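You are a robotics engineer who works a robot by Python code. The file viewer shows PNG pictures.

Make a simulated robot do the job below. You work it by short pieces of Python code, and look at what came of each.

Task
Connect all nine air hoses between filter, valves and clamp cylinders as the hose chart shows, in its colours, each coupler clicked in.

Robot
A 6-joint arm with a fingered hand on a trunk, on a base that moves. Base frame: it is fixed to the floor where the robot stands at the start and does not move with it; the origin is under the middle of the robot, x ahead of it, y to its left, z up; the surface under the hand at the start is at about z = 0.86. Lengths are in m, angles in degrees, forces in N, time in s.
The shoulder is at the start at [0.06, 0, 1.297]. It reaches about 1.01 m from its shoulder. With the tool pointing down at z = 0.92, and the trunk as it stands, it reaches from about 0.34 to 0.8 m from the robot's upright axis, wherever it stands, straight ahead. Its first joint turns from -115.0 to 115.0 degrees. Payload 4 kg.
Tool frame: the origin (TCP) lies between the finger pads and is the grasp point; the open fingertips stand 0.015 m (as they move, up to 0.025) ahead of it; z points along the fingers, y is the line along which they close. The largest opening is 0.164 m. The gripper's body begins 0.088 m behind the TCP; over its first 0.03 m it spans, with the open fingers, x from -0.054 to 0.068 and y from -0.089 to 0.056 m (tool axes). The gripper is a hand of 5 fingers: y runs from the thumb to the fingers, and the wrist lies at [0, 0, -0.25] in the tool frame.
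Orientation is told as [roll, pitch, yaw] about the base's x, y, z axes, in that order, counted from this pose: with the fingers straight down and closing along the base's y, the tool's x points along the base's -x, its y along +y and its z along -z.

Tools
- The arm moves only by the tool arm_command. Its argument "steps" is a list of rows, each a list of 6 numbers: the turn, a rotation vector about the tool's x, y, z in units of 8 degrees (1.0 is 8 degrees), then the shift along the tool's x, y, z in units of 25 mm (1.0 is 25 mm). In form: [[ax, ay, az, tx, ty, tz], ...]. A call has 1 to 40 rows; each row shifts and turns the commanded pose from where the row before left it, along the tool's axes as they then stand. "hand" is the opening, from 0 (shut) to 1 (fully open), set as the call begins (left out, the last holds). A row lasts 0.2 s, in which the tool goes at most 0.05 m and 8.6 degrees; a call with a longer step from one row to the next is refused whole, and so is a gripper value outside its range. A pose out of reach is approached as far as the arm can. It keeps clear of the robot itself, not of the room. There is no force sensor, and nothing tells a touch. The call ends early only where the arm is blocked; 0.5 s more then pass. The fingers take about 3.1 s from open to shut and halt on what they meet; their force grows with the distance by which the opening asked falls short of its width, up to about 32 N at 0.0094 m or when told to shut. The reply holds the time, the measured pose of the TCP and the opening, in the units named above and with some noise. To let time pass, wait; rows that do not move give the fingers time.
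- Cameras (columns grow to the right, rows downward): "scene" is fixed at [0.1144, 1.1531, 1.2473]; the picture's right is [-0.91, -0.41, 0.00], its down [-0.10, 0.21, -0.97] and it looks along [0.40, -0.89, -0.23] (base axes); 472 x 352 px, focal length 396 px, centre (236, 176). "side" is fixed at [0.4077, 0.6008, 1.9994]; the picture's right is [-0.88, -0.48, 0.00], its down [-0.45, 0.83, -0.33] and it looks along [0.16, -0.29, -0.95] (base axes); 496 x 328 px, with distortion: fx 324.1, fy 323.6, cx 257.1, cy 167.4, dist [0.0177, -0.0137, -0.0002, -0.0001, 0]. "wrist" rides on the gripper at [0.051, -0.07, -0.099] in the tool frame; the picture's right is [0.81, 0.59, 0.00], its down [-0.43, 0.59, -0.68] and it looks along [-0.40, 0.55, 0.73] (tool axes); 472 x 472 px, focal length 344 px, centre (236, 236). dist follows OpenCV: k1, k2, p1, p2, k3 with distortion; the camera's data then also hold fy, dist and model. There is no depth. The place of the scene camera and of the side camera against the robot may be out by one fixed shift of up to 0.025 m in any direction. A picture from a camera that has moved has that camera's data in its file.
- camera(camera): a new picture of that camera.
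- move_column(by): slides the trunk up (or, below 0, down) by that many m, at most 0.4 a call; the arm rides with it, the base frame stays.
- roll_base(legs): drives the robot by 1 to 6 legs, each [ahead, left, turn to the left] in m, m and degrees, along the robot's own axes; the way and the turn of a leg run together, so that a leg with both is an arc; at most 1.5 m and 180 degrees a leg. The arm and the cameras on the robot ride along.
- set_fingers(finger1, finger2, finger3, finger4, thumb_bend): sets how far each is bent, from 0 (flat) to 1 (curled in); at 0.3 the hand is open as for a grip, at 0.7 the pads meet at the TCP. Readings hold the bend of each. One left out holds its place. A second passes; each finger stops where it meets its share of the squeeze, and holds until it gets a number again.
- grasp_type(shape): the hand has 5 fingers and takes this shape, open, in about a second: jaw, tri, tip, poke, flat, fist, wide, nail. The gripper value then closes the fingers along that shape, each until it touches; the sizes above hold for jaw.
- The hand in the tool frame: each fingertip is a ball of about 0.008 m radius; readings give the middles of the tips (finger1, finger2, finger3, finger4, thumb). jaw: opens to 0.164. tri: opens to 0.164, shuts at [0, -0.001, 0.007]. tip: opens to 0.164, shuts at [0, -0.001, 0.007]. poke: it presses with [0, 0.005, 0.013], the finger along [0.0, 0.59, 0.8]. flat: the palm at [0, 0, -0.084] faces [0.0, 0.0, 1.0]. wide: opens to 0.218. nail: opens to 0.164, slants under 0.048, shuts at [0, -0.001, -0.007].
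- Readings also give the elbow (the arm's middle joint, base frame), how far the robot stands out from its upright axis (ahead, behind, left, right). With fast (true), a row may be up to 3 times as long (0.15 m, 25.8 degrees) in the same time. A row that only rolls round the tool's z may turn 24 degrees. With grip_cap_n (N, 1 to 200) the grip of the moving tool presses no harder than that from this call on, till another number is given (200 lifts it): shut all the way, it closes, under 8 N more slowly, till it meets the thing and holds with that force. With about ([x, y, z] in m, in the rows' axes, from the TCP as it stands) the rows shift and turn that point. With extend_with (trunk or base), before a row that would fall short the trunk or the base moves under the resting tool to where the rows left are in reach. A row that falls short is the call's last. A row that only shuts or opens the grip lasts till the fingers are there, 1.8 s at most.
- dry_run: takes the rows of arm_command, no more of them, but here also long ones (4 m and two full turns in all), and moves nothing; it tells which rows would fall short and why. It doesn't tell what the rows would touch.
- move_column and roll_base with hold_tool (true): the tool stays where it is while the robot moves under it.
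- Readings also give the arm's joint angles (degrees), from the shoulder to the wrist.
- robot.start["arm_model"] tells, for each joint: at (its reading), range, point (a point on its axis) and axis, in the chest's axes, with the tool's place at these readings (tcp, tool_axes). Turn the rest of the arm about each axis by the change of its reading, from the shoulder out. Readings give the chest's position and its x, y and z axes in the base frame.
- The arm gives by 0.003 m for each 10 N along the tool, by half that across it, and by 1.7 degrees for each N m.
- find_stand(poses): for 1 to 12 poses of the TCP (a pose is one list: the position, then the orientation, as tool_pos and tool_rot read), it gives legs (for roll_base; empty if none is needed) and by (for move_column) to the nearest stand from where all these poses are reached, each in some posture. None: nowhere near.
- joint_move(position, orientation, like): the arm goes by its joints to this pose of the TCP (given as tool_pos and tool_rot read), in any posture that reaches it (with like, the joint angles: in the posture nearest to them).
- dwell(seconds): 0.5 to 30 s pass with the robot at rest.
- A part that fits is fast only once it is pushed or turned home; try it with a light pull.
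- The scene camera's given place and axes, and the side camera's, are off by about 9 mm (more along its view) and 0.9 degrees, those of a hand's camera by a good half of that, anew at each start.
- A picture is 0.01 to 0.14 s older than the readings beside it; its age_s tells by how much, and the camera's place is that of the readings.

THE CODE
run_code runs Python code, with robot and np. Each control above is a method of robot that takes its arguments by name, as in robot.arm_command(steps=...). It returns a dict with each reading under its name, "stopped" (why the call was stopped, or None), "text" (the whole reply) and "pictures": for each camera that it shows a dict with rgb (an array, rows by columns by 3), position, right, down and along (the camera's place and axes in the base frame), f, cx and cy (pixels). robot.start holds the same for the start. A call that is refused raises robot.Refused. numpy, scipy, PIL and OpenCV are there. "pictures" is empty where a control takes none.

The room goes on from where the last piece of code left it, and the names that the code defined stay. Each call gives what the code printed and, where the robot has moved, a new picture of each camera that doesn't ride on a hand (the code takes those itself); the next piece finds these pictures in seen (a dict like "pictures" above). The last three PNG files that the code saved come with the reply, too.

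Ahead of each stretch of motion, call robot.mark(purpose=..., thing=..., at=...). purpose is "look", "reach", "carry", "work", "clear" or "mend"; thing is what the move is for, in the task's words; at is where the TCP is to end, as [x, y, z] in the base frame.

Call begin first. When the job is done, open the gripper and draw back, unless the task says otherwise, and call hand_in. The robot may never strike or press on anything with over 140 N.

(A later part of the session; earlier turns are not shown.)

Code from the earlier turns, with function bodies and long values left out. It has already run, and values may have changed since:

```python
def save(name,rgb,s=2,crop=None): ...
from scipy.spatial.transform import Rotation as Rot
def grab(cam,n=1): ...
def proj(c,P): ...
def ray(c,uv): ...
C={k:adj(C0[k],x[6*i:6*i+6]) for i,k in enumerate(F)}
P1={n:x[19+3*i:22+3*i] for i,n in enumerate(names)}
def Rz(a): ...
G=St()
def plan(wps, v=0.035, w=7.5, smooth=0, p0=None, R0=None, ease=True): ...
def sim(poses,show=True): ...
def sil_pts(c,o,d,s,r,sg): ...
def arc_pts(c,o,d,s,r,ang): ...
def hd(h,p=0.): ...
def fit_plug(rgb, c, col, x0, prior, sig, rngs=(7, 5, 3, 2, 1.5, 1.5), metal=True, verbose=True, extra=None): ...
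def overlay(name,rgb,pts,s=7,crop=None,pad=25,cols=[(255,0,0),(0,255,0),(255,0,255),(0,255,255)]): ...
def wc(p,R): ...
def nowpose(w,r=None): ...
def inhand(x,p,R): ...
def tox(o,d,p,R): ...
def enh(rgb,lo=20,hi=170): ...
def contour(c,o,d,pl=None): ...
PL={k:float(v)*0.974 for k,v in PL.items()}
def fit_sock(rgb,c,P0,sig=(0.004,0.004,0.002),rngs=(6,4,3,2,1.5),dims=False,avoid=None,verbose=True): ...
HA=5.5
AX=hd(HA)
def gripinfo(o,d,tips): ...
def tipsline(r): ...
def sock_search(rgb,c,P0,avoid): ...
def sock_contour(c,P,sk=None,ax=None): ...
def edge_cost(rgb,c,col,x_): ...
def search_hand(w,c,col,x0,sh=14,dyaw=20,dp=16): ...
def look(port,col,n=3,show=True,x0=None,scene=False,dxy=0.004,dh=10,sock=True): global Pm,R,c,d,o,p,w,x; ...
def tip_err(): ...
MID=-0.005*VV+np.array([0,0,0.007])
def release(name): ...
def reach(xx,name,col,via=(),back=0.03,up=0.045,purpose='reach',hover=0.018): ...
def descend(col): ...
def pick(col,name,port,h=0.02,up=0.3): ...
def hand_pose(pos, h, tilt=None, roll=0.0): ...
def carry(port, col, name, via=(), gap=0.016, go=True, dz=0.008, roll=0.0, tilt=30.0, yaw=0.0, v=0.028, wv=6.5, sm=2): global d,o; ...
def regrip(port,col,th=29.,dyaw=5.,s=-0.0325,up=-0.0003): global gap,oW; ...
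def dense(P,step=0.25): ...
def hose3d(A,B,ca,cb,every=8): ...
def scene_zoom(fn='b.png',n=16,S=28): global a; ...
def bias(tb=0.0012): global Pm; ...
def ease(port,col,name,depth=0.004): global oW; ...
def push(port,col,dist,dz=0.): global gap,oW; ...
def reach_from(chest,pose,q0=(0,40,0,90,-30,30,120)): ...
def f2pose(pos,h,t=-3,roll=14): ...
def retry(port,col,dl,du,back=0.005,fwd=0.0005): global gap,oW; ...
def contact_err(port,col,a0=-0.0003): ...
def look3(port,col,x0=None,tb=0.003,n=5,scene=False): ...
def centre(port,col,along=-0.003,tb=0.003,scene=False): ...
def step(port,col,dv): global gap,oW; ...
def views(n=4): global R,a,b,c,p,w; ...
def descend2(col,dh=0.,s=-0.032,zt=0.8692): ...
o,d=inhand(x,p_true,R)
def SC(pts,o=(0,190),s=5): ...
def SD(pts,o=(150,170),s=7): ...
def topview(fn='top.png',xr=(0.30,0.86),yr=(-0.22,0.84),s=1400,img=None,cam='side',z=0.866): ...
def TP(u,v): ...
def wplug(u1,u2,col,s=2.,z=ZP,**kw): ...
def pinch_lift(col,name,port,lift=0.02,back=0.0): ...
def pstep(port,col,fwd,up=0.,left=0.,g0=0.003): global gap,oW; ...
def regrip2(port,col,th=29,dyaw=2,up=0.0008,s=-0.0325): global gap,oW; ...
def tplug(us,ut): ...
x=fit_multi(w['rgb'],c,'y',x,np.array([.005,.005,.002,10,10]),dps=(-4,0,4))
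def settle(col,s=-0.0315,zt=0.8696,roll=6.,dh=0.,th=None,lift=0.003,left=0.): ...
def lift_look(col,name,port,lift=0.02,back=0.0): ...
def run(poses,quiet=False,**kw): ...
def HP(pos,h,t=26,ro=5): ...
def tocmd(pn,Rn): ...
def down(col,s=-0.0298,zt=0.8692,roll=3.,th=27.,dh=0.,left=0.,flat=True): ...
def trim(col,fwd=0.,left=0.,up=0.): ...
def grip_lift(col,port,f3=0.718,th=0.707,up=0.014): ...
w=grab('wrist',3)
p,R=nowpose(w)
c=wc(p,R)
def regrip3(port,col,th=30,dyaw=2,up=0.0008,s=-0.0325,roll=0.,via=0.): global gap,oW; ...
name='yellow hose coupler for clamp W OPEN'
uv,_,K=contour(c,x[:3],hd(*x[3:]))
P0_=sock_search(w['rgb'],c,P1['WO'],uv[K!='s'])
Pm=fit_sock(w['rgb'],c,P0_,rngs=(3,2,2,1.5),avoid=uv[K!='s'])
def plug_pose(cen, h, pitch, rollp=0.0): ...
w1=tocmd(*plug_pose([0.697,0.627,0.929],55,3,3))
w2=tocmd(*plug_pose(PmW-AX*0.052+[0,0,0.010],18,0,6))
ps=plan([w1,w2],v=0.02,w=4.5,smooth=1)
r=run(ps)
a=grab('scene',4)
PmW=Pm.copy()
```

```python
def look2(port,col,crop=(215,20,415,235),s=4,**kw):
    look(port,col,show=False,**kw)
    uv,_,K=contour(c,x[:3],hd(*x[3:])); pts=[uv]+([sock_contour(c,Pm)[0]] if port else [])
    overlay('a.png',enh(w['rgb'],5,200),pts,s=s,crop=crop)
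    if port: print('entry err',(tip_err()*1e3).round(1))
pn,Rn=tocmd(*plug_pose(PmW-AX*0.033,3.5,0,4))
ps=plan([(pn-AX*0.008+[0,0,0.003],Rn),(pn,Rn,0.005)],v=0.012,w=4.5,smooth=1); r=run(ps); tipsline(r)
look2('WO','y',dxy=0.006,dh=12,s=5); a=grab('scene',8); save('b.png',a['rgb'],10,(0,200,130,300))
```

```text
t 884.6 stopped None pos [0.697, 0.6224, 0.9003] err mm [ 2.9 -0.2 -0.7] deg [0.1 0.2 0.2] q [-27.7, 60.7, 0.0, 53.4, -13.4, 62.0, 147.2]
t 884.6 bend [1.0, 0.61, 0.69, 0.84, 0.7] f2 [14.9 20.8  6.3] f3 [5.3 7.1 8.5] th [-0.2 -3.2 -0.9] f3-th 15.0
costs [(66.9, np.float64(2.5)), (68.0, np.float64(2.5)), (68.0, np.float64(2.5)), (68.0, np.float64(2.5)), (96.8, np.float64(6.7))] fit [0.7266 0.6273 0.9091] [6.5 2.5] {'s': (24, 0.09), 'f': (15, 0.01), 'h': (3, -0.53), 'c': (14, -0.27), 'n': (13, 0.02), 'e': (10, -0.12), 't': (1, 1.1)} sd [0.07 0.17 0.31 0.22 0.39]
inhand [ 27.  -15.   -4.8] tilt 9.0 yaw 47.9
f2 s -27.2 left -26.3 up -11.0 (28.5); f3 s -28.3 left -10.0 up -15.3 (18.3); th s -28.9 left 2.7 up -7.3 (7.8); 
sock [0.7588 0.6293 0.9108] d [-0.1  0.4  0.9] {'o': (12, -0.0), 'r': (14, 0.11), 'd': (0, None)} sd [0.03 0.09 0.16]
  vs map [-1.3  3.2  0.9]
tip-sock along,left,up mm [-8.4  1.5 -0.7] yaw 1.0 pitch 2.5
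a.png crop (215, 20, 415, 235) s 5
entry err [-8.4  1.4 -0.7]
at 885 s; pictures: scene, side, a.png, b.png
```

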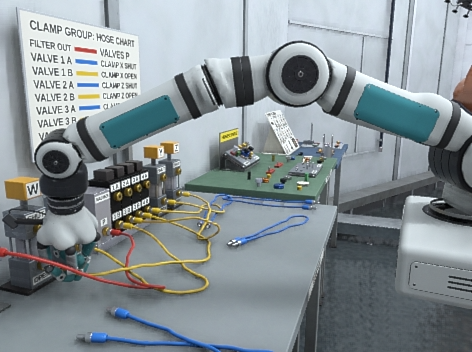

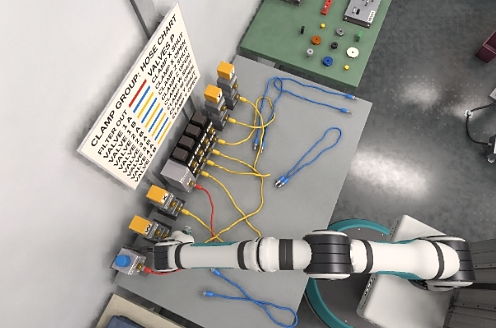

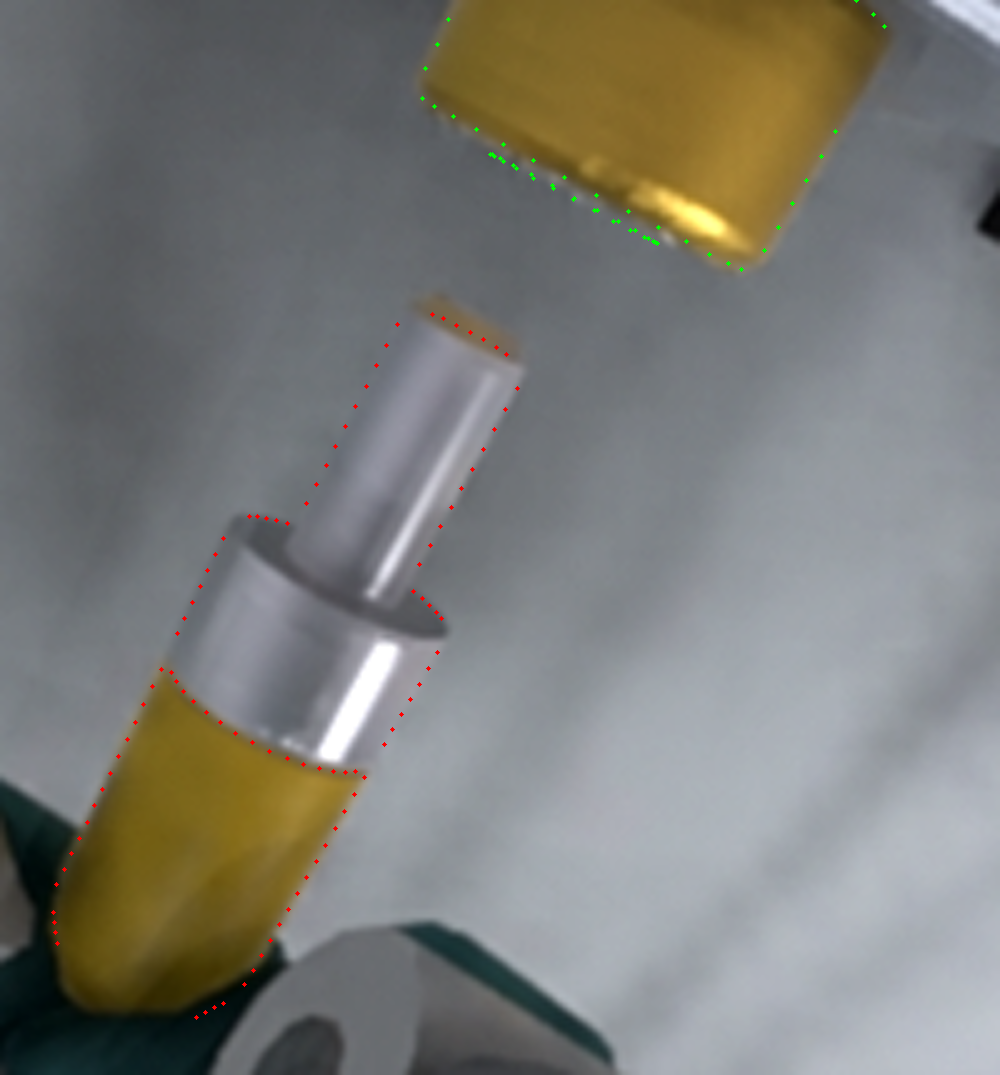

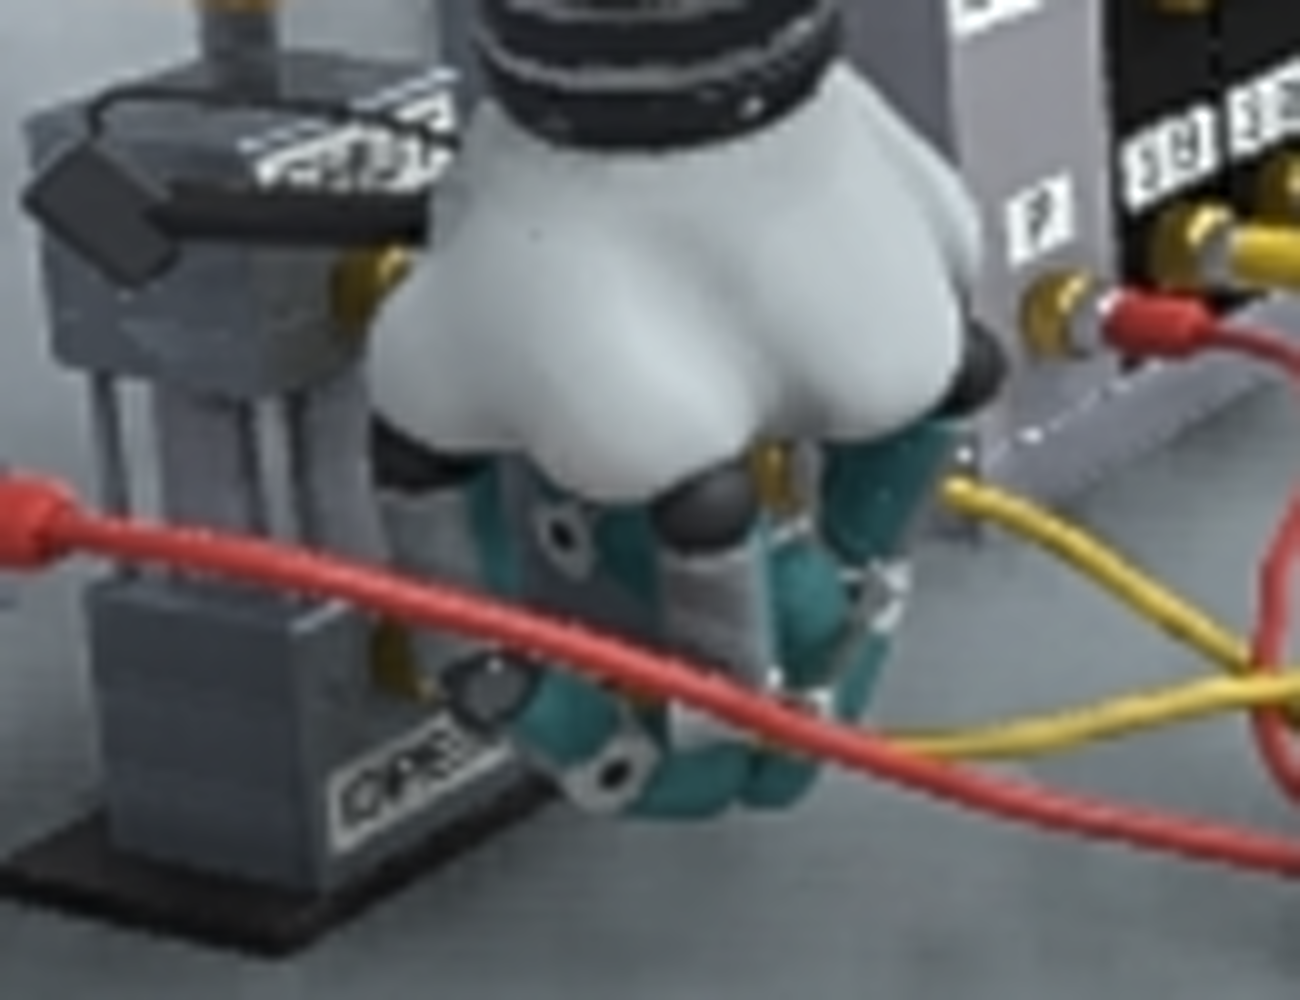

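```python
bias(0.0008)
def ease2(port,col,depth=0.005):
    global Pm
    e=tip_err(); A=Rz(HA); Pk=Pm.copy()
    robot.mark(purpose='work',thing=name,at=[float(v) for v in G.p+AX*(0.016-e[0])])
    p1=G.p+A@np.r_[max(0,-e[0]-0.002),-e[1:]]; p2=G.p+A@(np.array([depth,0,0])-e)
    r=run(plan([(p1,G.R),(p2,G.R)],v=0.0025,smooth=0.3)); tipsline(r)
ease2('WO','y',0.005)
look2('WO','y',dxy=0.003,dh=8,s=5); a=grab('scene',8); save('b.png',a['rgb'],10,(0,200,130,300))
```

```text
biased err [-8.4  1.1 -1.5]
t 886.2 stopped None pos [0.7083, 0.6226, 0.9008] err mm [ 0.7 -0.3 -1.7] deg [0.1 0.2 0.1] q [-27.3, 63.3, 0.0, 48.5, -13.1, 64.2, 146.2]
t 886.2 bend [1.0, 0.61, 0.69, 0.85, 0.7] f2 [14.9 20.8  6.3] f3 [3.9 7.4 8.2] th [ 0.5 -3.9  2.3] f3-th 13.2
costs [(56.3, np.float64(6.7)), (56.5, np.float64(6.7)), (56.5, np.float64(6.7)), (56.5, np.float64(6.7)), (57.0, np.float64(6.7))] fit [0.7344 0.6277 0.9111] [7.3 6.7] {'s': (21, 0.21), 'f': (15, 0.0), 'h': (1, 0.32), 'c': (13, 0.02), 'n': (18, -0.06), 'e': (10, 0.12), 't': (6, -0.26)} sd [0.05 0.11 0.2  0.24 0.43]
inhand [ 24.6 -14.1  -7.3] tilt 2.6 yaw 48.3
f2 s -25.7 left -25.7 up -13.5 (29.0); f3 s -28.3 left -8.6 up -16.0 (18.2); th s -25.7 left 3.0 up -10.5 (10.9); 
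sock [0.7589 0.6289 0.9099] d [0.2 0.  0. ] {'o': (12, 0.07), 'r': (2, -0.57), 'd': (4, -0.85)} sd [0.03 0.12 0.24]
  vs map [-1.2  2.7  0. ]
tip-sock along,left,up mm [-0.8  1.9  4. ] yaw 1.8 pitch 6.7
a.png crop (215, 20, 415, 235) s 5
entry err [-0.8  1.8  3.7]
at 886 s; pictures: scene, side, a.png, b.png
```

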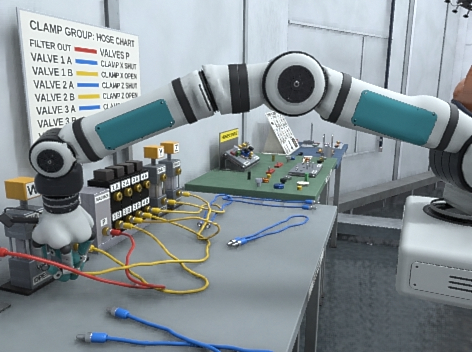

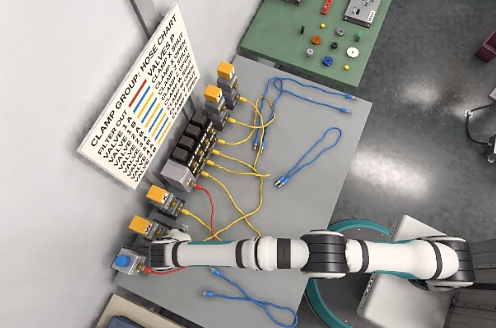

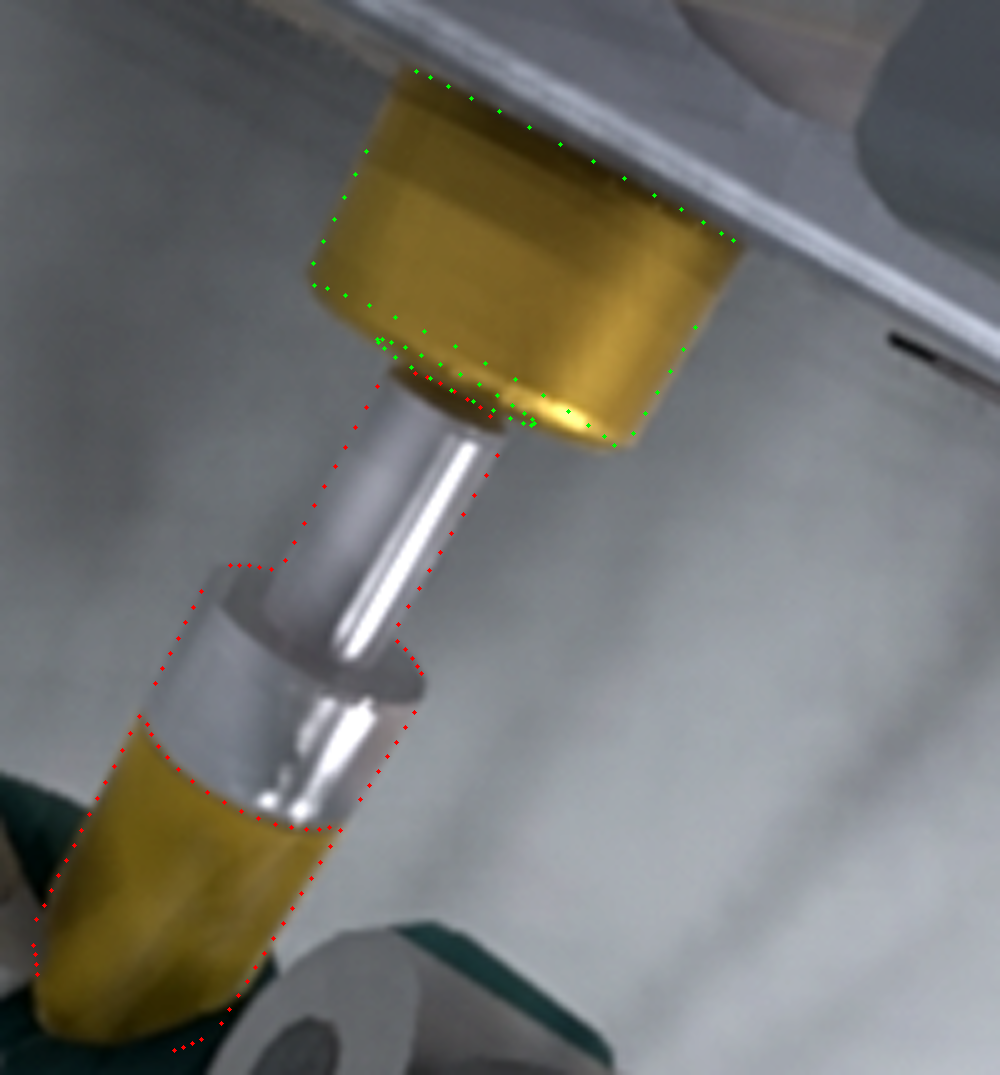

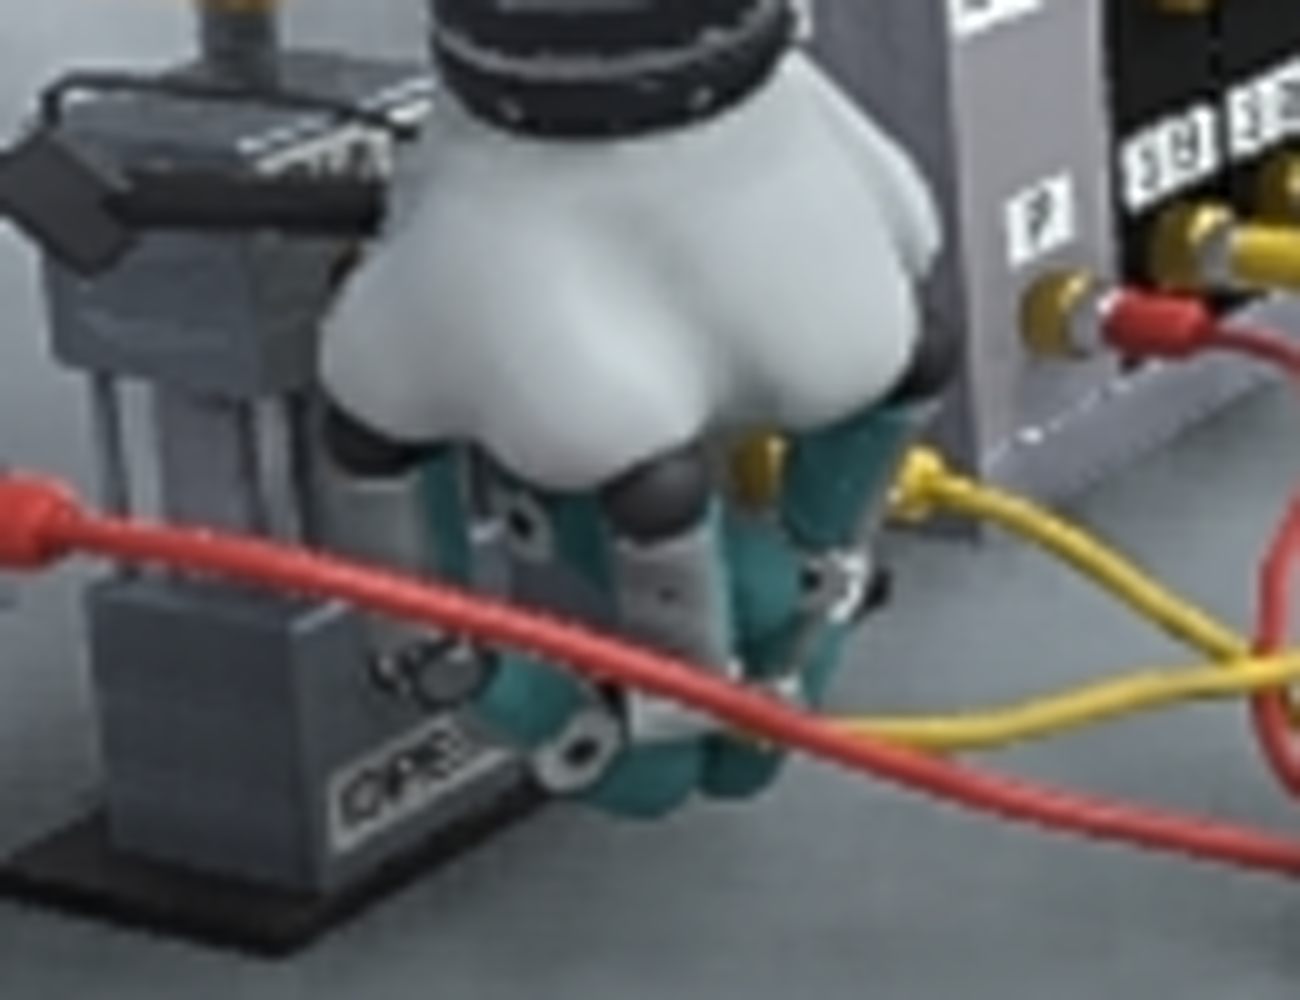

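```python
robot.mark(purpose='mend',thing=name,at=[float(v) for v in G.p-AX*0.006])
r=run(plan([(G.p-AX*0.0065+[0,0,-0.001],G.R)],v=0.003,smooth=0.3)); tipsline(r)
look2('WO','y',dxy=0.003,dh=8,s=5,n=6)
```

```text
t 887.3 stopped None pos [0.7046, 0.6232, 0.9008] err mm [ 3.5  1.  -0.7] deg [0.1 0.1 0.2] q [-27.4, 62.0, 0.0, 50.8, -13.3, 63.0, 146.6]
t 887.3 bend [1.0, 0.61, 0.7, 0.84, 0.7] f2 [14.9 20.8  6.3] f3 [5.  6.2 7.6] th [ 0.  -5.3  3.5] f3-th 13.2
costs [(64.4, np.float64(-1.2)), (64.5, np.float64(-1.2)), (79.2, np.float64(3.8)), (84.7, np.float64(-4.5)), (85.6, np.float64(-4.3))] fit [0.7331 0.6305 0.9102] [ 7.7 -1.2] {'s': (19, 0.17), 'f': (15, -0.01), 'h': (0, None), 'c': (11, -0.2), 'n': (17, -0.23), 'e': (7, 0.31), 't': (7, -0.04)} sd [0.05 0.15 0.3  0.31 0.61]
inhand [ 24.6 -17.1  -5.3] tilt 14.7 yaw 49.1
f2 s -26.0 left -29.6 up -10.5 (31.4); f3 s -26.4 left -12.6 up -15.3 (19.8); th s -25.3 left 0.4 up -13.5 (13.5); 
sock [0.7594 0.6299 0.9111] d [0.1 0.5 1.2] {'o': (12, 0.01), 'r': (3, 0.17), 'd': (7, -0.5)} sd [0.03 0.11 0.21]
  vs map [-0.7  3.7  1.2]
tip-sock along,left,up mm [-2.2  4.1 -1.4] yaw 2.2 pitch -1.2
a.png crop (215, 20, 415, 235) s 5
entry err [-2.2  4.  -1.4]
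at 887 s; pictures: scene, side, a.png
```

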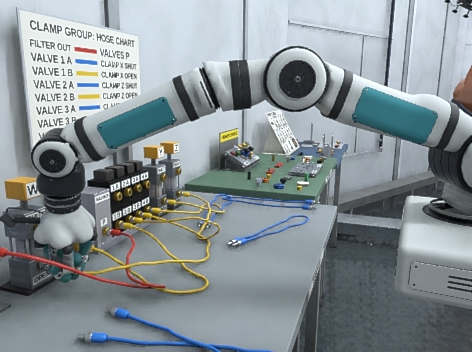

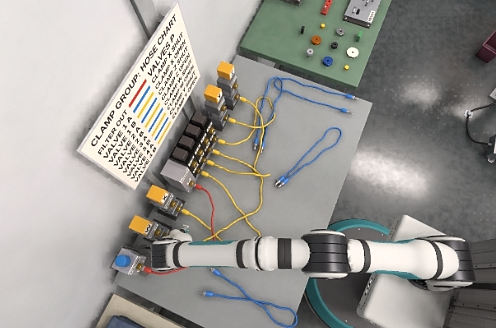

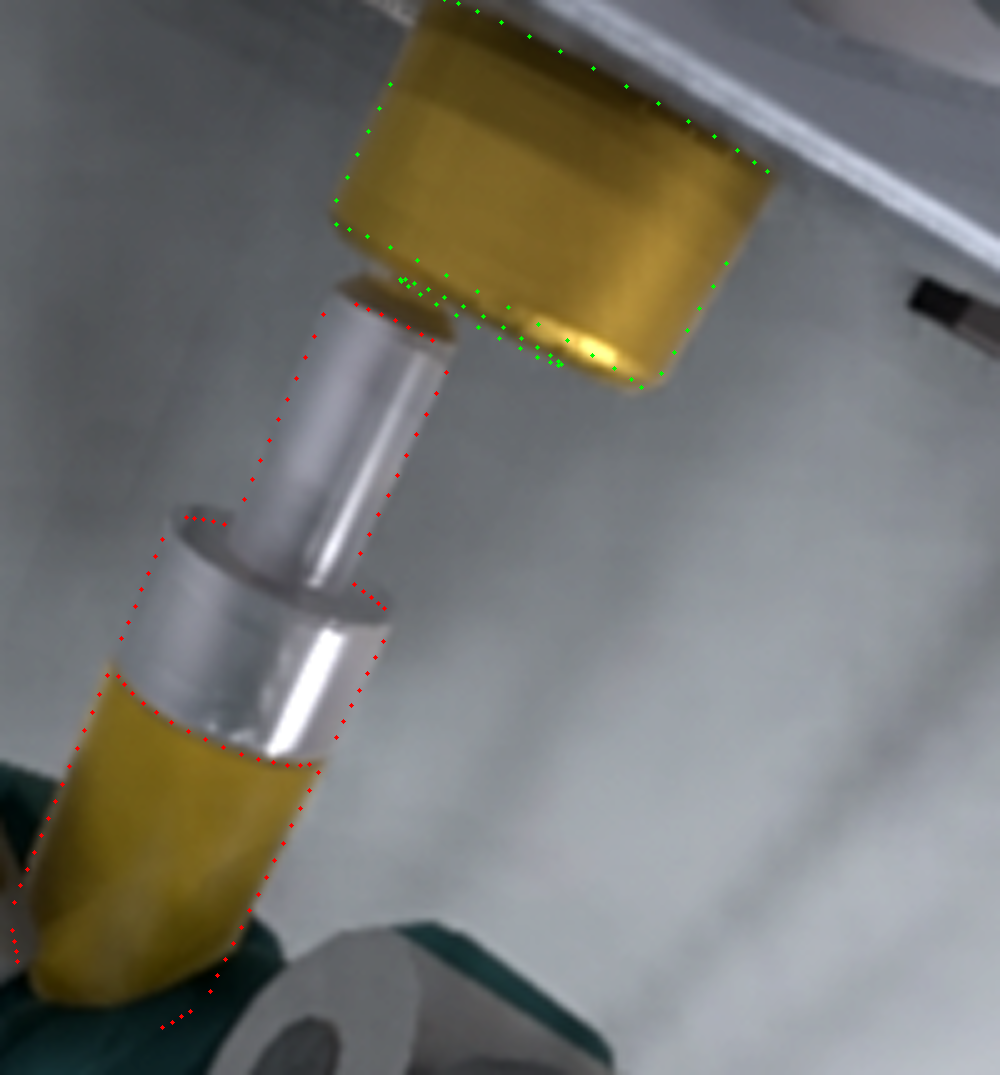

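```python
save('b.png',enh(w['rgb'],5,160),8,(210,30,350,150))
```

```text
at 887 s; pictures: b.png
```

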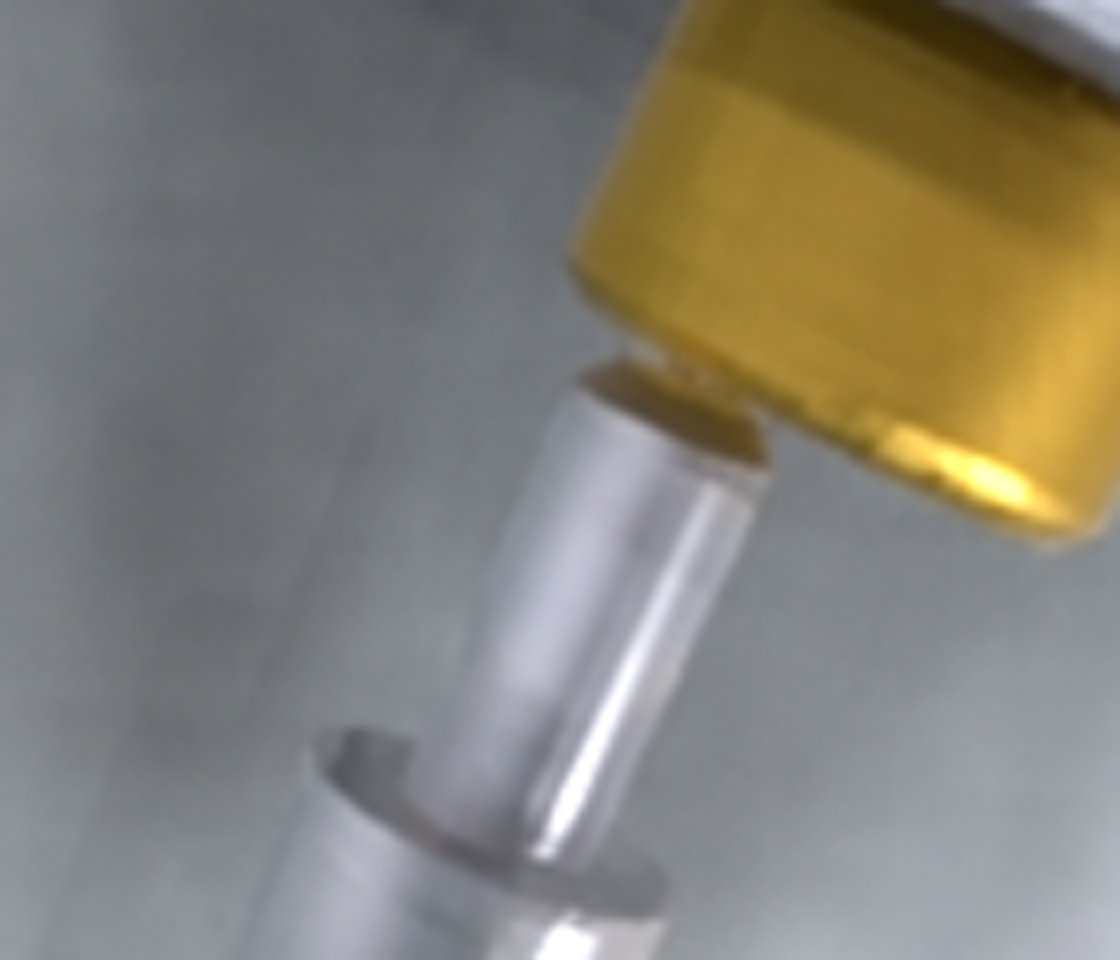

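```python
contour_rear=contour
def contour_front(c,o,d,pl=None):
    pl=pl or PL; Ps=[];Ns=[];K=[]
    def add(P,N,k): Ps.append(P);Ns.append(np.broadcast_to(N,P.shape));K.extend([k]*len(P))
    for sg in (1,-1):
        add(*sil_pts(c,o,d,np.linspace(pl['s_ch']+.003,-0.001,14),np.full(14,pl['rs']),sg),'s')
        add(*sil_pts(c,o,d,np.linspace(0.0015,pl['s_col']-0.001,7),np.full(7,pl['rc']),sg),'c')
        add(*sil_pts(c,o,d,np.linspace(pl['s_col']+0.003,pl['s_tip']-0.001,10),np.full(10,pl['rn']),sg),'n')
    a=np.radians(np.linspace(-70,70,17)); add(arc_pts(c,o,d,0,pl['rs']-0.0002,a),d,'f')
    a=np.radians(np.linspace(-70,70,17)); add(arc_pts(c,o,d,pl['s_col'],pl['rc'],a),d,'e')
    a=np.radians(np.concatenate([np.linspace(-66,-42,4),np.linspace(42,66,4)])); add(arc_pts(c,o,d,pl['s_col'],pl['rc'],a+np.pi),d,'e')
    a=np.radians(np.linspace(-60,60,9)); add(arc_pts(c,o,d,pl['s_tip'],pl['rn'],a),d,'t')
    P=np.vstack(Ps);N=np.vstack(Ns); uv=proj(c,P); n=proj(c,P+1e-4*N)-uv; n/=np.linalg.norm(n,axis=1,keepdims=True)
    return uv,n,np.array(K)
contour=contour_front
for dp in (0,4,8):
    xs=x.copy(); xs[4]+=dp; xs[3]+=dp*0.6
    y=fit_plug(w['rgb'],c,'y',xs,xs,np.array([.01,.01,.01,15,15]),rngs=(3,2,2,2,1.5,1.5))
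    q=y[:3]+0.0245*hd(*y[3:]); print((Rz(HA).T@(q-Pm)*1e3).round(1))
overlay('a.png',enh(w['rgb'],5,160),[contour(c,y[:3],hd(*y[3:]))[0],sock_contour(c,Pm)[0]],s=6,crop=(205,30,385,230)); print((Rz(HA).T@(c['t']-Pm)*1e3).round(1))
```

```text
fit [0.7337 0.6313 0.9118] [ 8. -1.] {'s': (19, 0.59), 'f': (17, 0.11), 'h': (0, None), 'c': (10, 0.15), 'n': (17, -0.07), 'e': (19, -0.07), 't': (9, -0.0)} sd [0.06 0.09 0.16 0.25 0.49]
[-1.   4.9  0.2]
fit [0.7337 0.6313 0.9118] [ 8. -1.] {'s': (19, 0.6), 'f': (17, 0.1), 'h': (0, None), 'c': (10, 0.14), 'n': (17, -0.06), 'e': (19, -0.07), 't': (9, -0.01)} sd [0.06 0.08 0.16 0.25 0.49]
[-1.   4.9  0.2]
fit [0.7337 0.6313 0.9118] [ 8. -1.] {'s': (19, 0.6), 'f': (17, 0.1), 'h': (0, None), 'c': (10, 0.14), 'n': (17, -0.06), 'e': (19, -0.07), 't': (9, -0.01)} sd [0.06 0.08 0.16 0.25 0.49]
[-1.   4.9  0.2]
a.png crop (205, 30, 385, 230) s 6
[ 6.3 48.5 95.1]
at 887 s; pictures: a.png
```

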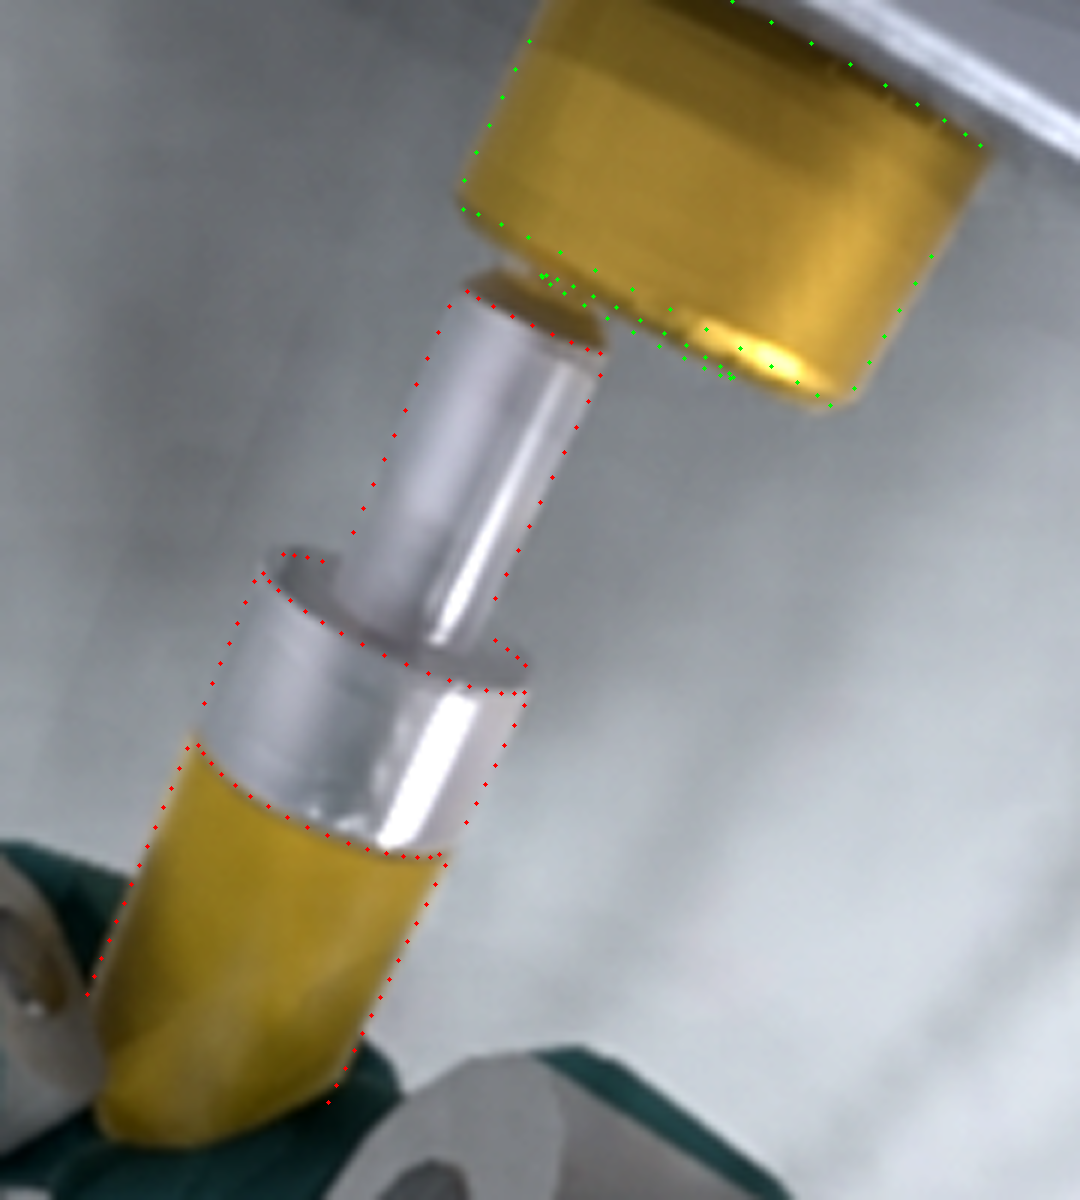

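```python
A_=Rz(HA); x=y.copy(); o,d=inhand(x,p,R)
r=run(plan([(G.p+A_@np.array([-0.0015,-0.002,0]),G.R),(G.p+A_@np.array([-0.001,-0.0049,-0.0002]),G.R)],v=0.003,smooth=0.3)); tipsline(r)
def look3(n=6,show=True,rng0=3):
    global w,p,R,c,x,o,d,Pm
    w=grab('wrist',n); p,R=nowpose(w); c=wc(p,R); xs=tox(o,d,p,R)
    xs=search_hand(w,c,'y',xs,sh=8,dyaw=8,dp=8)
    x=fit_plug(w['rgb'],c,'y',xs,xs,np.array([.01,.01,.01,15,15]),rngs=(3,2,2,2,1.5,1.5)); o,d=inhand(x,p,R)
    uv,_,K=contour(c,x[:3],hd(*x[3:]))
    P0_=sock_search(w['rgb'],c,P1['WO'],uv[K!='s']); Pm=fit_sock(w['rgb'],c,P0_,rngs=(3,2,2,1.5),avoid=uv[K!='s'])
    q=x[:3]+0.0245*hd(*x[3:]); print('tip err',(Rz(HA).T@(q-Pm)*1e3).round(1),'yaw %.1f pitch %.1f'%(x[3]-HA,x[4]),'inhand',(o*1e3).round(1))
    overlay('a.png',enh(w['rgb'],5,160),[uv,sock_contour(c,Pm)[0]],s=6,crop=(205,30,385,230))
look3()
```

```text
t 888.4 stopped None pos [0.7043, 0.6183, 0.901] err mm [ 3.7  1.  -0.3] deg [0.1 0.2 0.1] q [-27.1, 61.3, 0.0, 52.1, -13.3, 62.5, 146.4]
t 888.4 bend [1.0, 0.61, 0.7, 0.84, 0.7] f2 [14.9 20.8  6.3] f3 [5.  6.2 7.6] th [ 0.5 -3.   0.4] f3-th 12.5
fit [0.7321 0.6286 0.9173] [14.6  8.5] {'s': (19, 0.21), 'f': (14, 0.45), 'h': (0, None), 'c': (11, -0.23), 'n': (11, 0.42), 'e': (18, -0.25), 't': (5, 0.05)} sd [0.09 0.13 0.25 0.21 0.35]
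sock [0.7602 0.6302 0.9099] d [-0.1 -0.1  0. ] {'o': (12, -0.01), 'r': (2, -0.06), 'd': (12, 0.07)} sd [0.02 0.08 0.16]
tip err [-4.2  5.  11. ] yaw 9.1 pitch 8.5 inhand [ 24.6 -18.7 -12.8]
a.png crop (205, 30, 385, 230) s 6
at 888 s; pictures: scene, side, a.png
```

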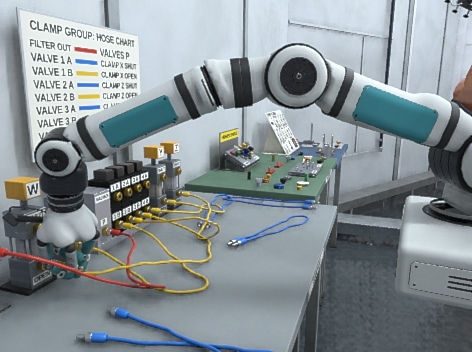

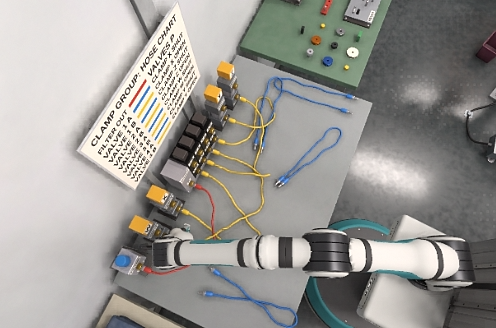

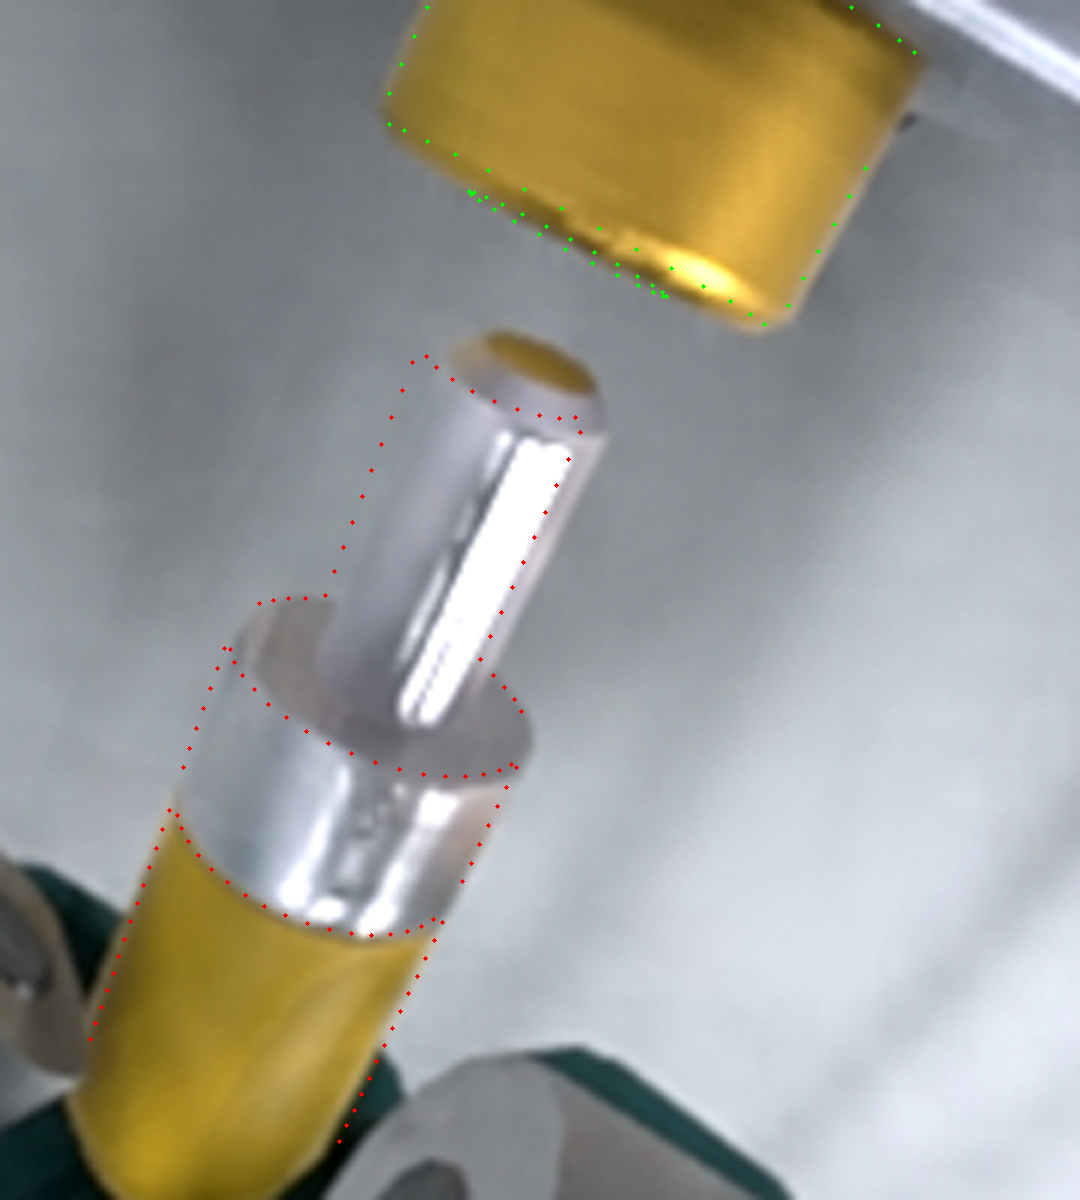

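```python
w=grab('wrist',6); p,R=nowpose(w); c=wc(p,R)
best=None
for dh in (-6,-3,0):
  for dp in (0,4,8):
    xs=x.copy(); xs[3]+=dh; xs[4]+=dp
    y=fit_plug(w['rgb'],c,'y',xs,xs,np.array([.01,.01,.01,15,15]),rngs=(4,3,2,2,2,1.5,1.5),verbose=False); cst=edge_cost(w['rgb'],c,'y',y); print(dh,dp,round(cst,1),y.round(4))
    if best is None or cst<best[0]: best=(cst,y)
x=best[1]; o,d=inhand(x,p,R); q=x[:3]+0.0245*hd(*x[3:]); print('tip err',(Rz(HA).T@(q-Pm)*1e3).round(1),'yaw %.1f pitch %.1f'%(x[3]-HA,x[4]),'inhand',(o*1e3).round(1)); gripinfo(o,d,G.last['fingertips'])
overlay('a.png',enh(w['rgb'],5,160),[contour(c,x[:3],hd(*x[3:]))[0],sock_contour(c,Pm)[0]],s=3,crop=(80,20,420,400))
a=grab('scene',8); save('b.png',a['rgb'],7,(0,190,200,310))
```

```text
-6 0 66.4 [ 0.7312  0.6279  0.9163 10.7714  6.7957]
-6 4 66.4 [ 0.7312  0.6279  0.9163 10.7784  6.8095]
-6 8 66.4 [ 0.7312  0.6279  0.9163 10.7813  6.8156]
-3 0 66.4 [ 0.7312  0.6279  0.9163 10.7731  6.7966]
-3 4 66.4 [ 0.7312  0.6279  0.9163 10.7791  6.8106]
-3 8 67.7 [ 0.7312  0.6279  0.9163 10.7847  6.8224]
0 0 66.4 [ 0.7312  0.6279  0.9163 10.7751  6.7997]
0 4 66.4 [ 0.7312  0.6279  0.9163 10.7787  6.8086]
0 8 67.7 [ 0.7312  0.6279  0.9163 10.7869  6.8261]
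tip err [-4.8  2.7  9.3] yaw 5.3 pitch 6.8 inhand [ 23.9 -17.8 -11.9]
f2 s -28.6 left -27.5 up -18.1 (32.9); f3 s -28.7 left -9.9 up -19.8 (22.1); th s -27.5 left 0.4 up -12.8 (12.8); 
a.png crop (80, 20, 420, 400) s 3
at 888 s; pictures: a.png, b.png
```

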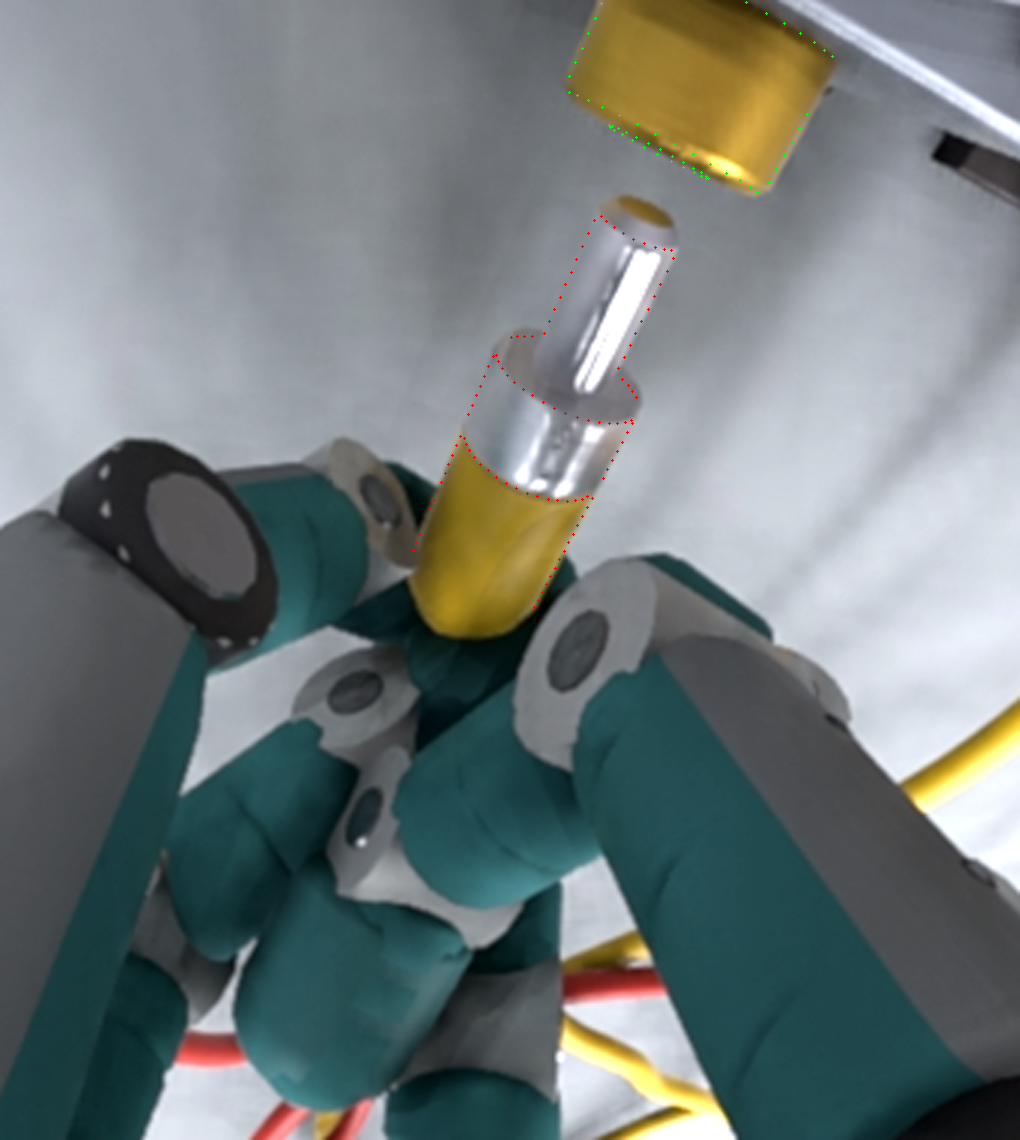

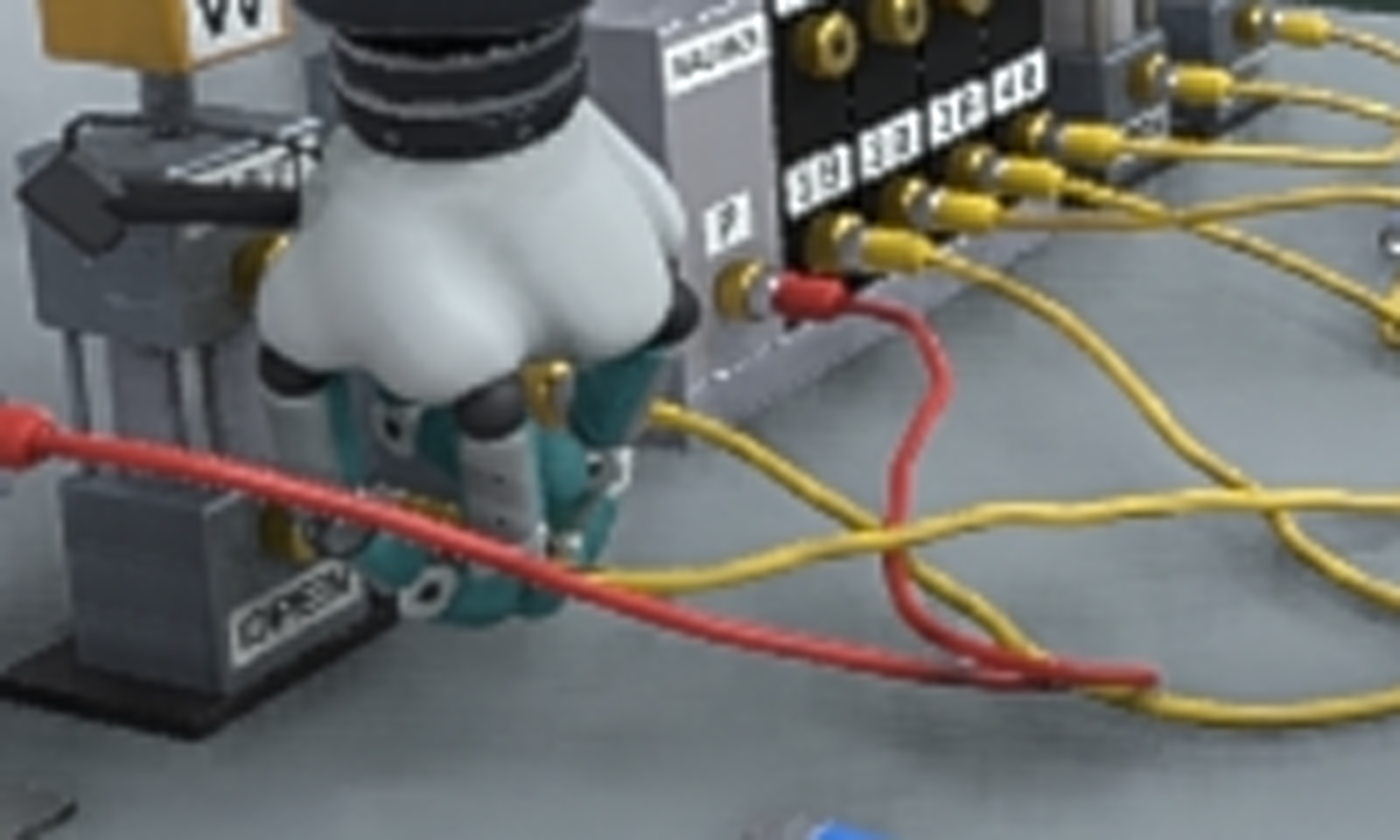

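```python
p_,R_=hand_pose([0.683,0.595,0.918],55,28,0); p_=np.array([0.6852,0.5934,0.9248]); cs=C['scene']
def toolpt(u,zt,p_,R_):
    v=R_.T@ray(cs,np.array(u,float)); t=R_.T@(cs['t']-p_); return t+v*(zt-t[2])/v[2]
for nm,u in [('f1',(91,215)),('f2',(85,207)),('th',(118.4,226))]:
    print(nm,[ (toolpt(u,z,p_,R_)*1e3).round(0).tolist() for z in (-0.075,-0.08,-0.084,-0.09)])
# radial lines
for nm,u,dirv in [('f1',(91,215),(0.95,-0.31)),('f1 pip',(88,241),(0.95,-0.31)),('f2',(85,207),(0.588,0.809)),('th',(118.4,226),(0,-1))]:
    v=R_.T@ray(cs,np.array(u,float)); t=R_.T@(cs['t']-p_); nrm=np.array([-dirv[1],dirv[0],0]); k=-(t@nrm)/(v@nrm); print(nm,((t+k*v)*1e3).round(0))
def clear(pn,Rn,P=None):
    P=Pm if P is None else P
    for nm,t in [('f1 base',(0.040,-0.013,-0.084)),('palm bulge',(0.038,-0.012,-0.10)),('cam',(0.051,-0.07,-0.099)),('mid',MID)]:
        q=pn+Rn@np.array(t); print('  ',nm,(Rz(HA).T@(q-P)*1e3).round(0),end='')
    print()
clear(p,R); clear(p+AX*0.004+[0,0.0043,0],R)
```

```text
f1 [[3.0, 43.0, -75.0], [18.0, 22.0, -80.0], [30.0, 5.0, -84.0], [47.0, -21.0, -90.0]]
f2 [[-15.0, 102.0, -75.0], [1.0, 79.0, -80.0], [13.0, 60.0, -84.0], [31.0, 32.0, -90.0]]
th [[-43.0, 9.0, -75.0], [-27.0, -12.0, -80.0], [-14.0, -28.0, -84.0], [5.0, -53.0, -90.0]]
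f1 [ 42. -14. -88.]
f1 pip [ 19.  -6. -37.]
f2 [ 27.  38. -89.]
th [  0. -46. -88.]
   f1 base [-28.   0.  80.]   palm bulge [-33.   3.  96.]   cam [ 7. 47. 93.]   mid [-57.  -4. -17.]
   f1 base [-24.   5.  80.]   palm bulge [-29.   7.  96.]   cam [11. 52. 93.]   mid [-53.  -0. -17.]
at 888 s; pictures: none, as the robot has not moved
```

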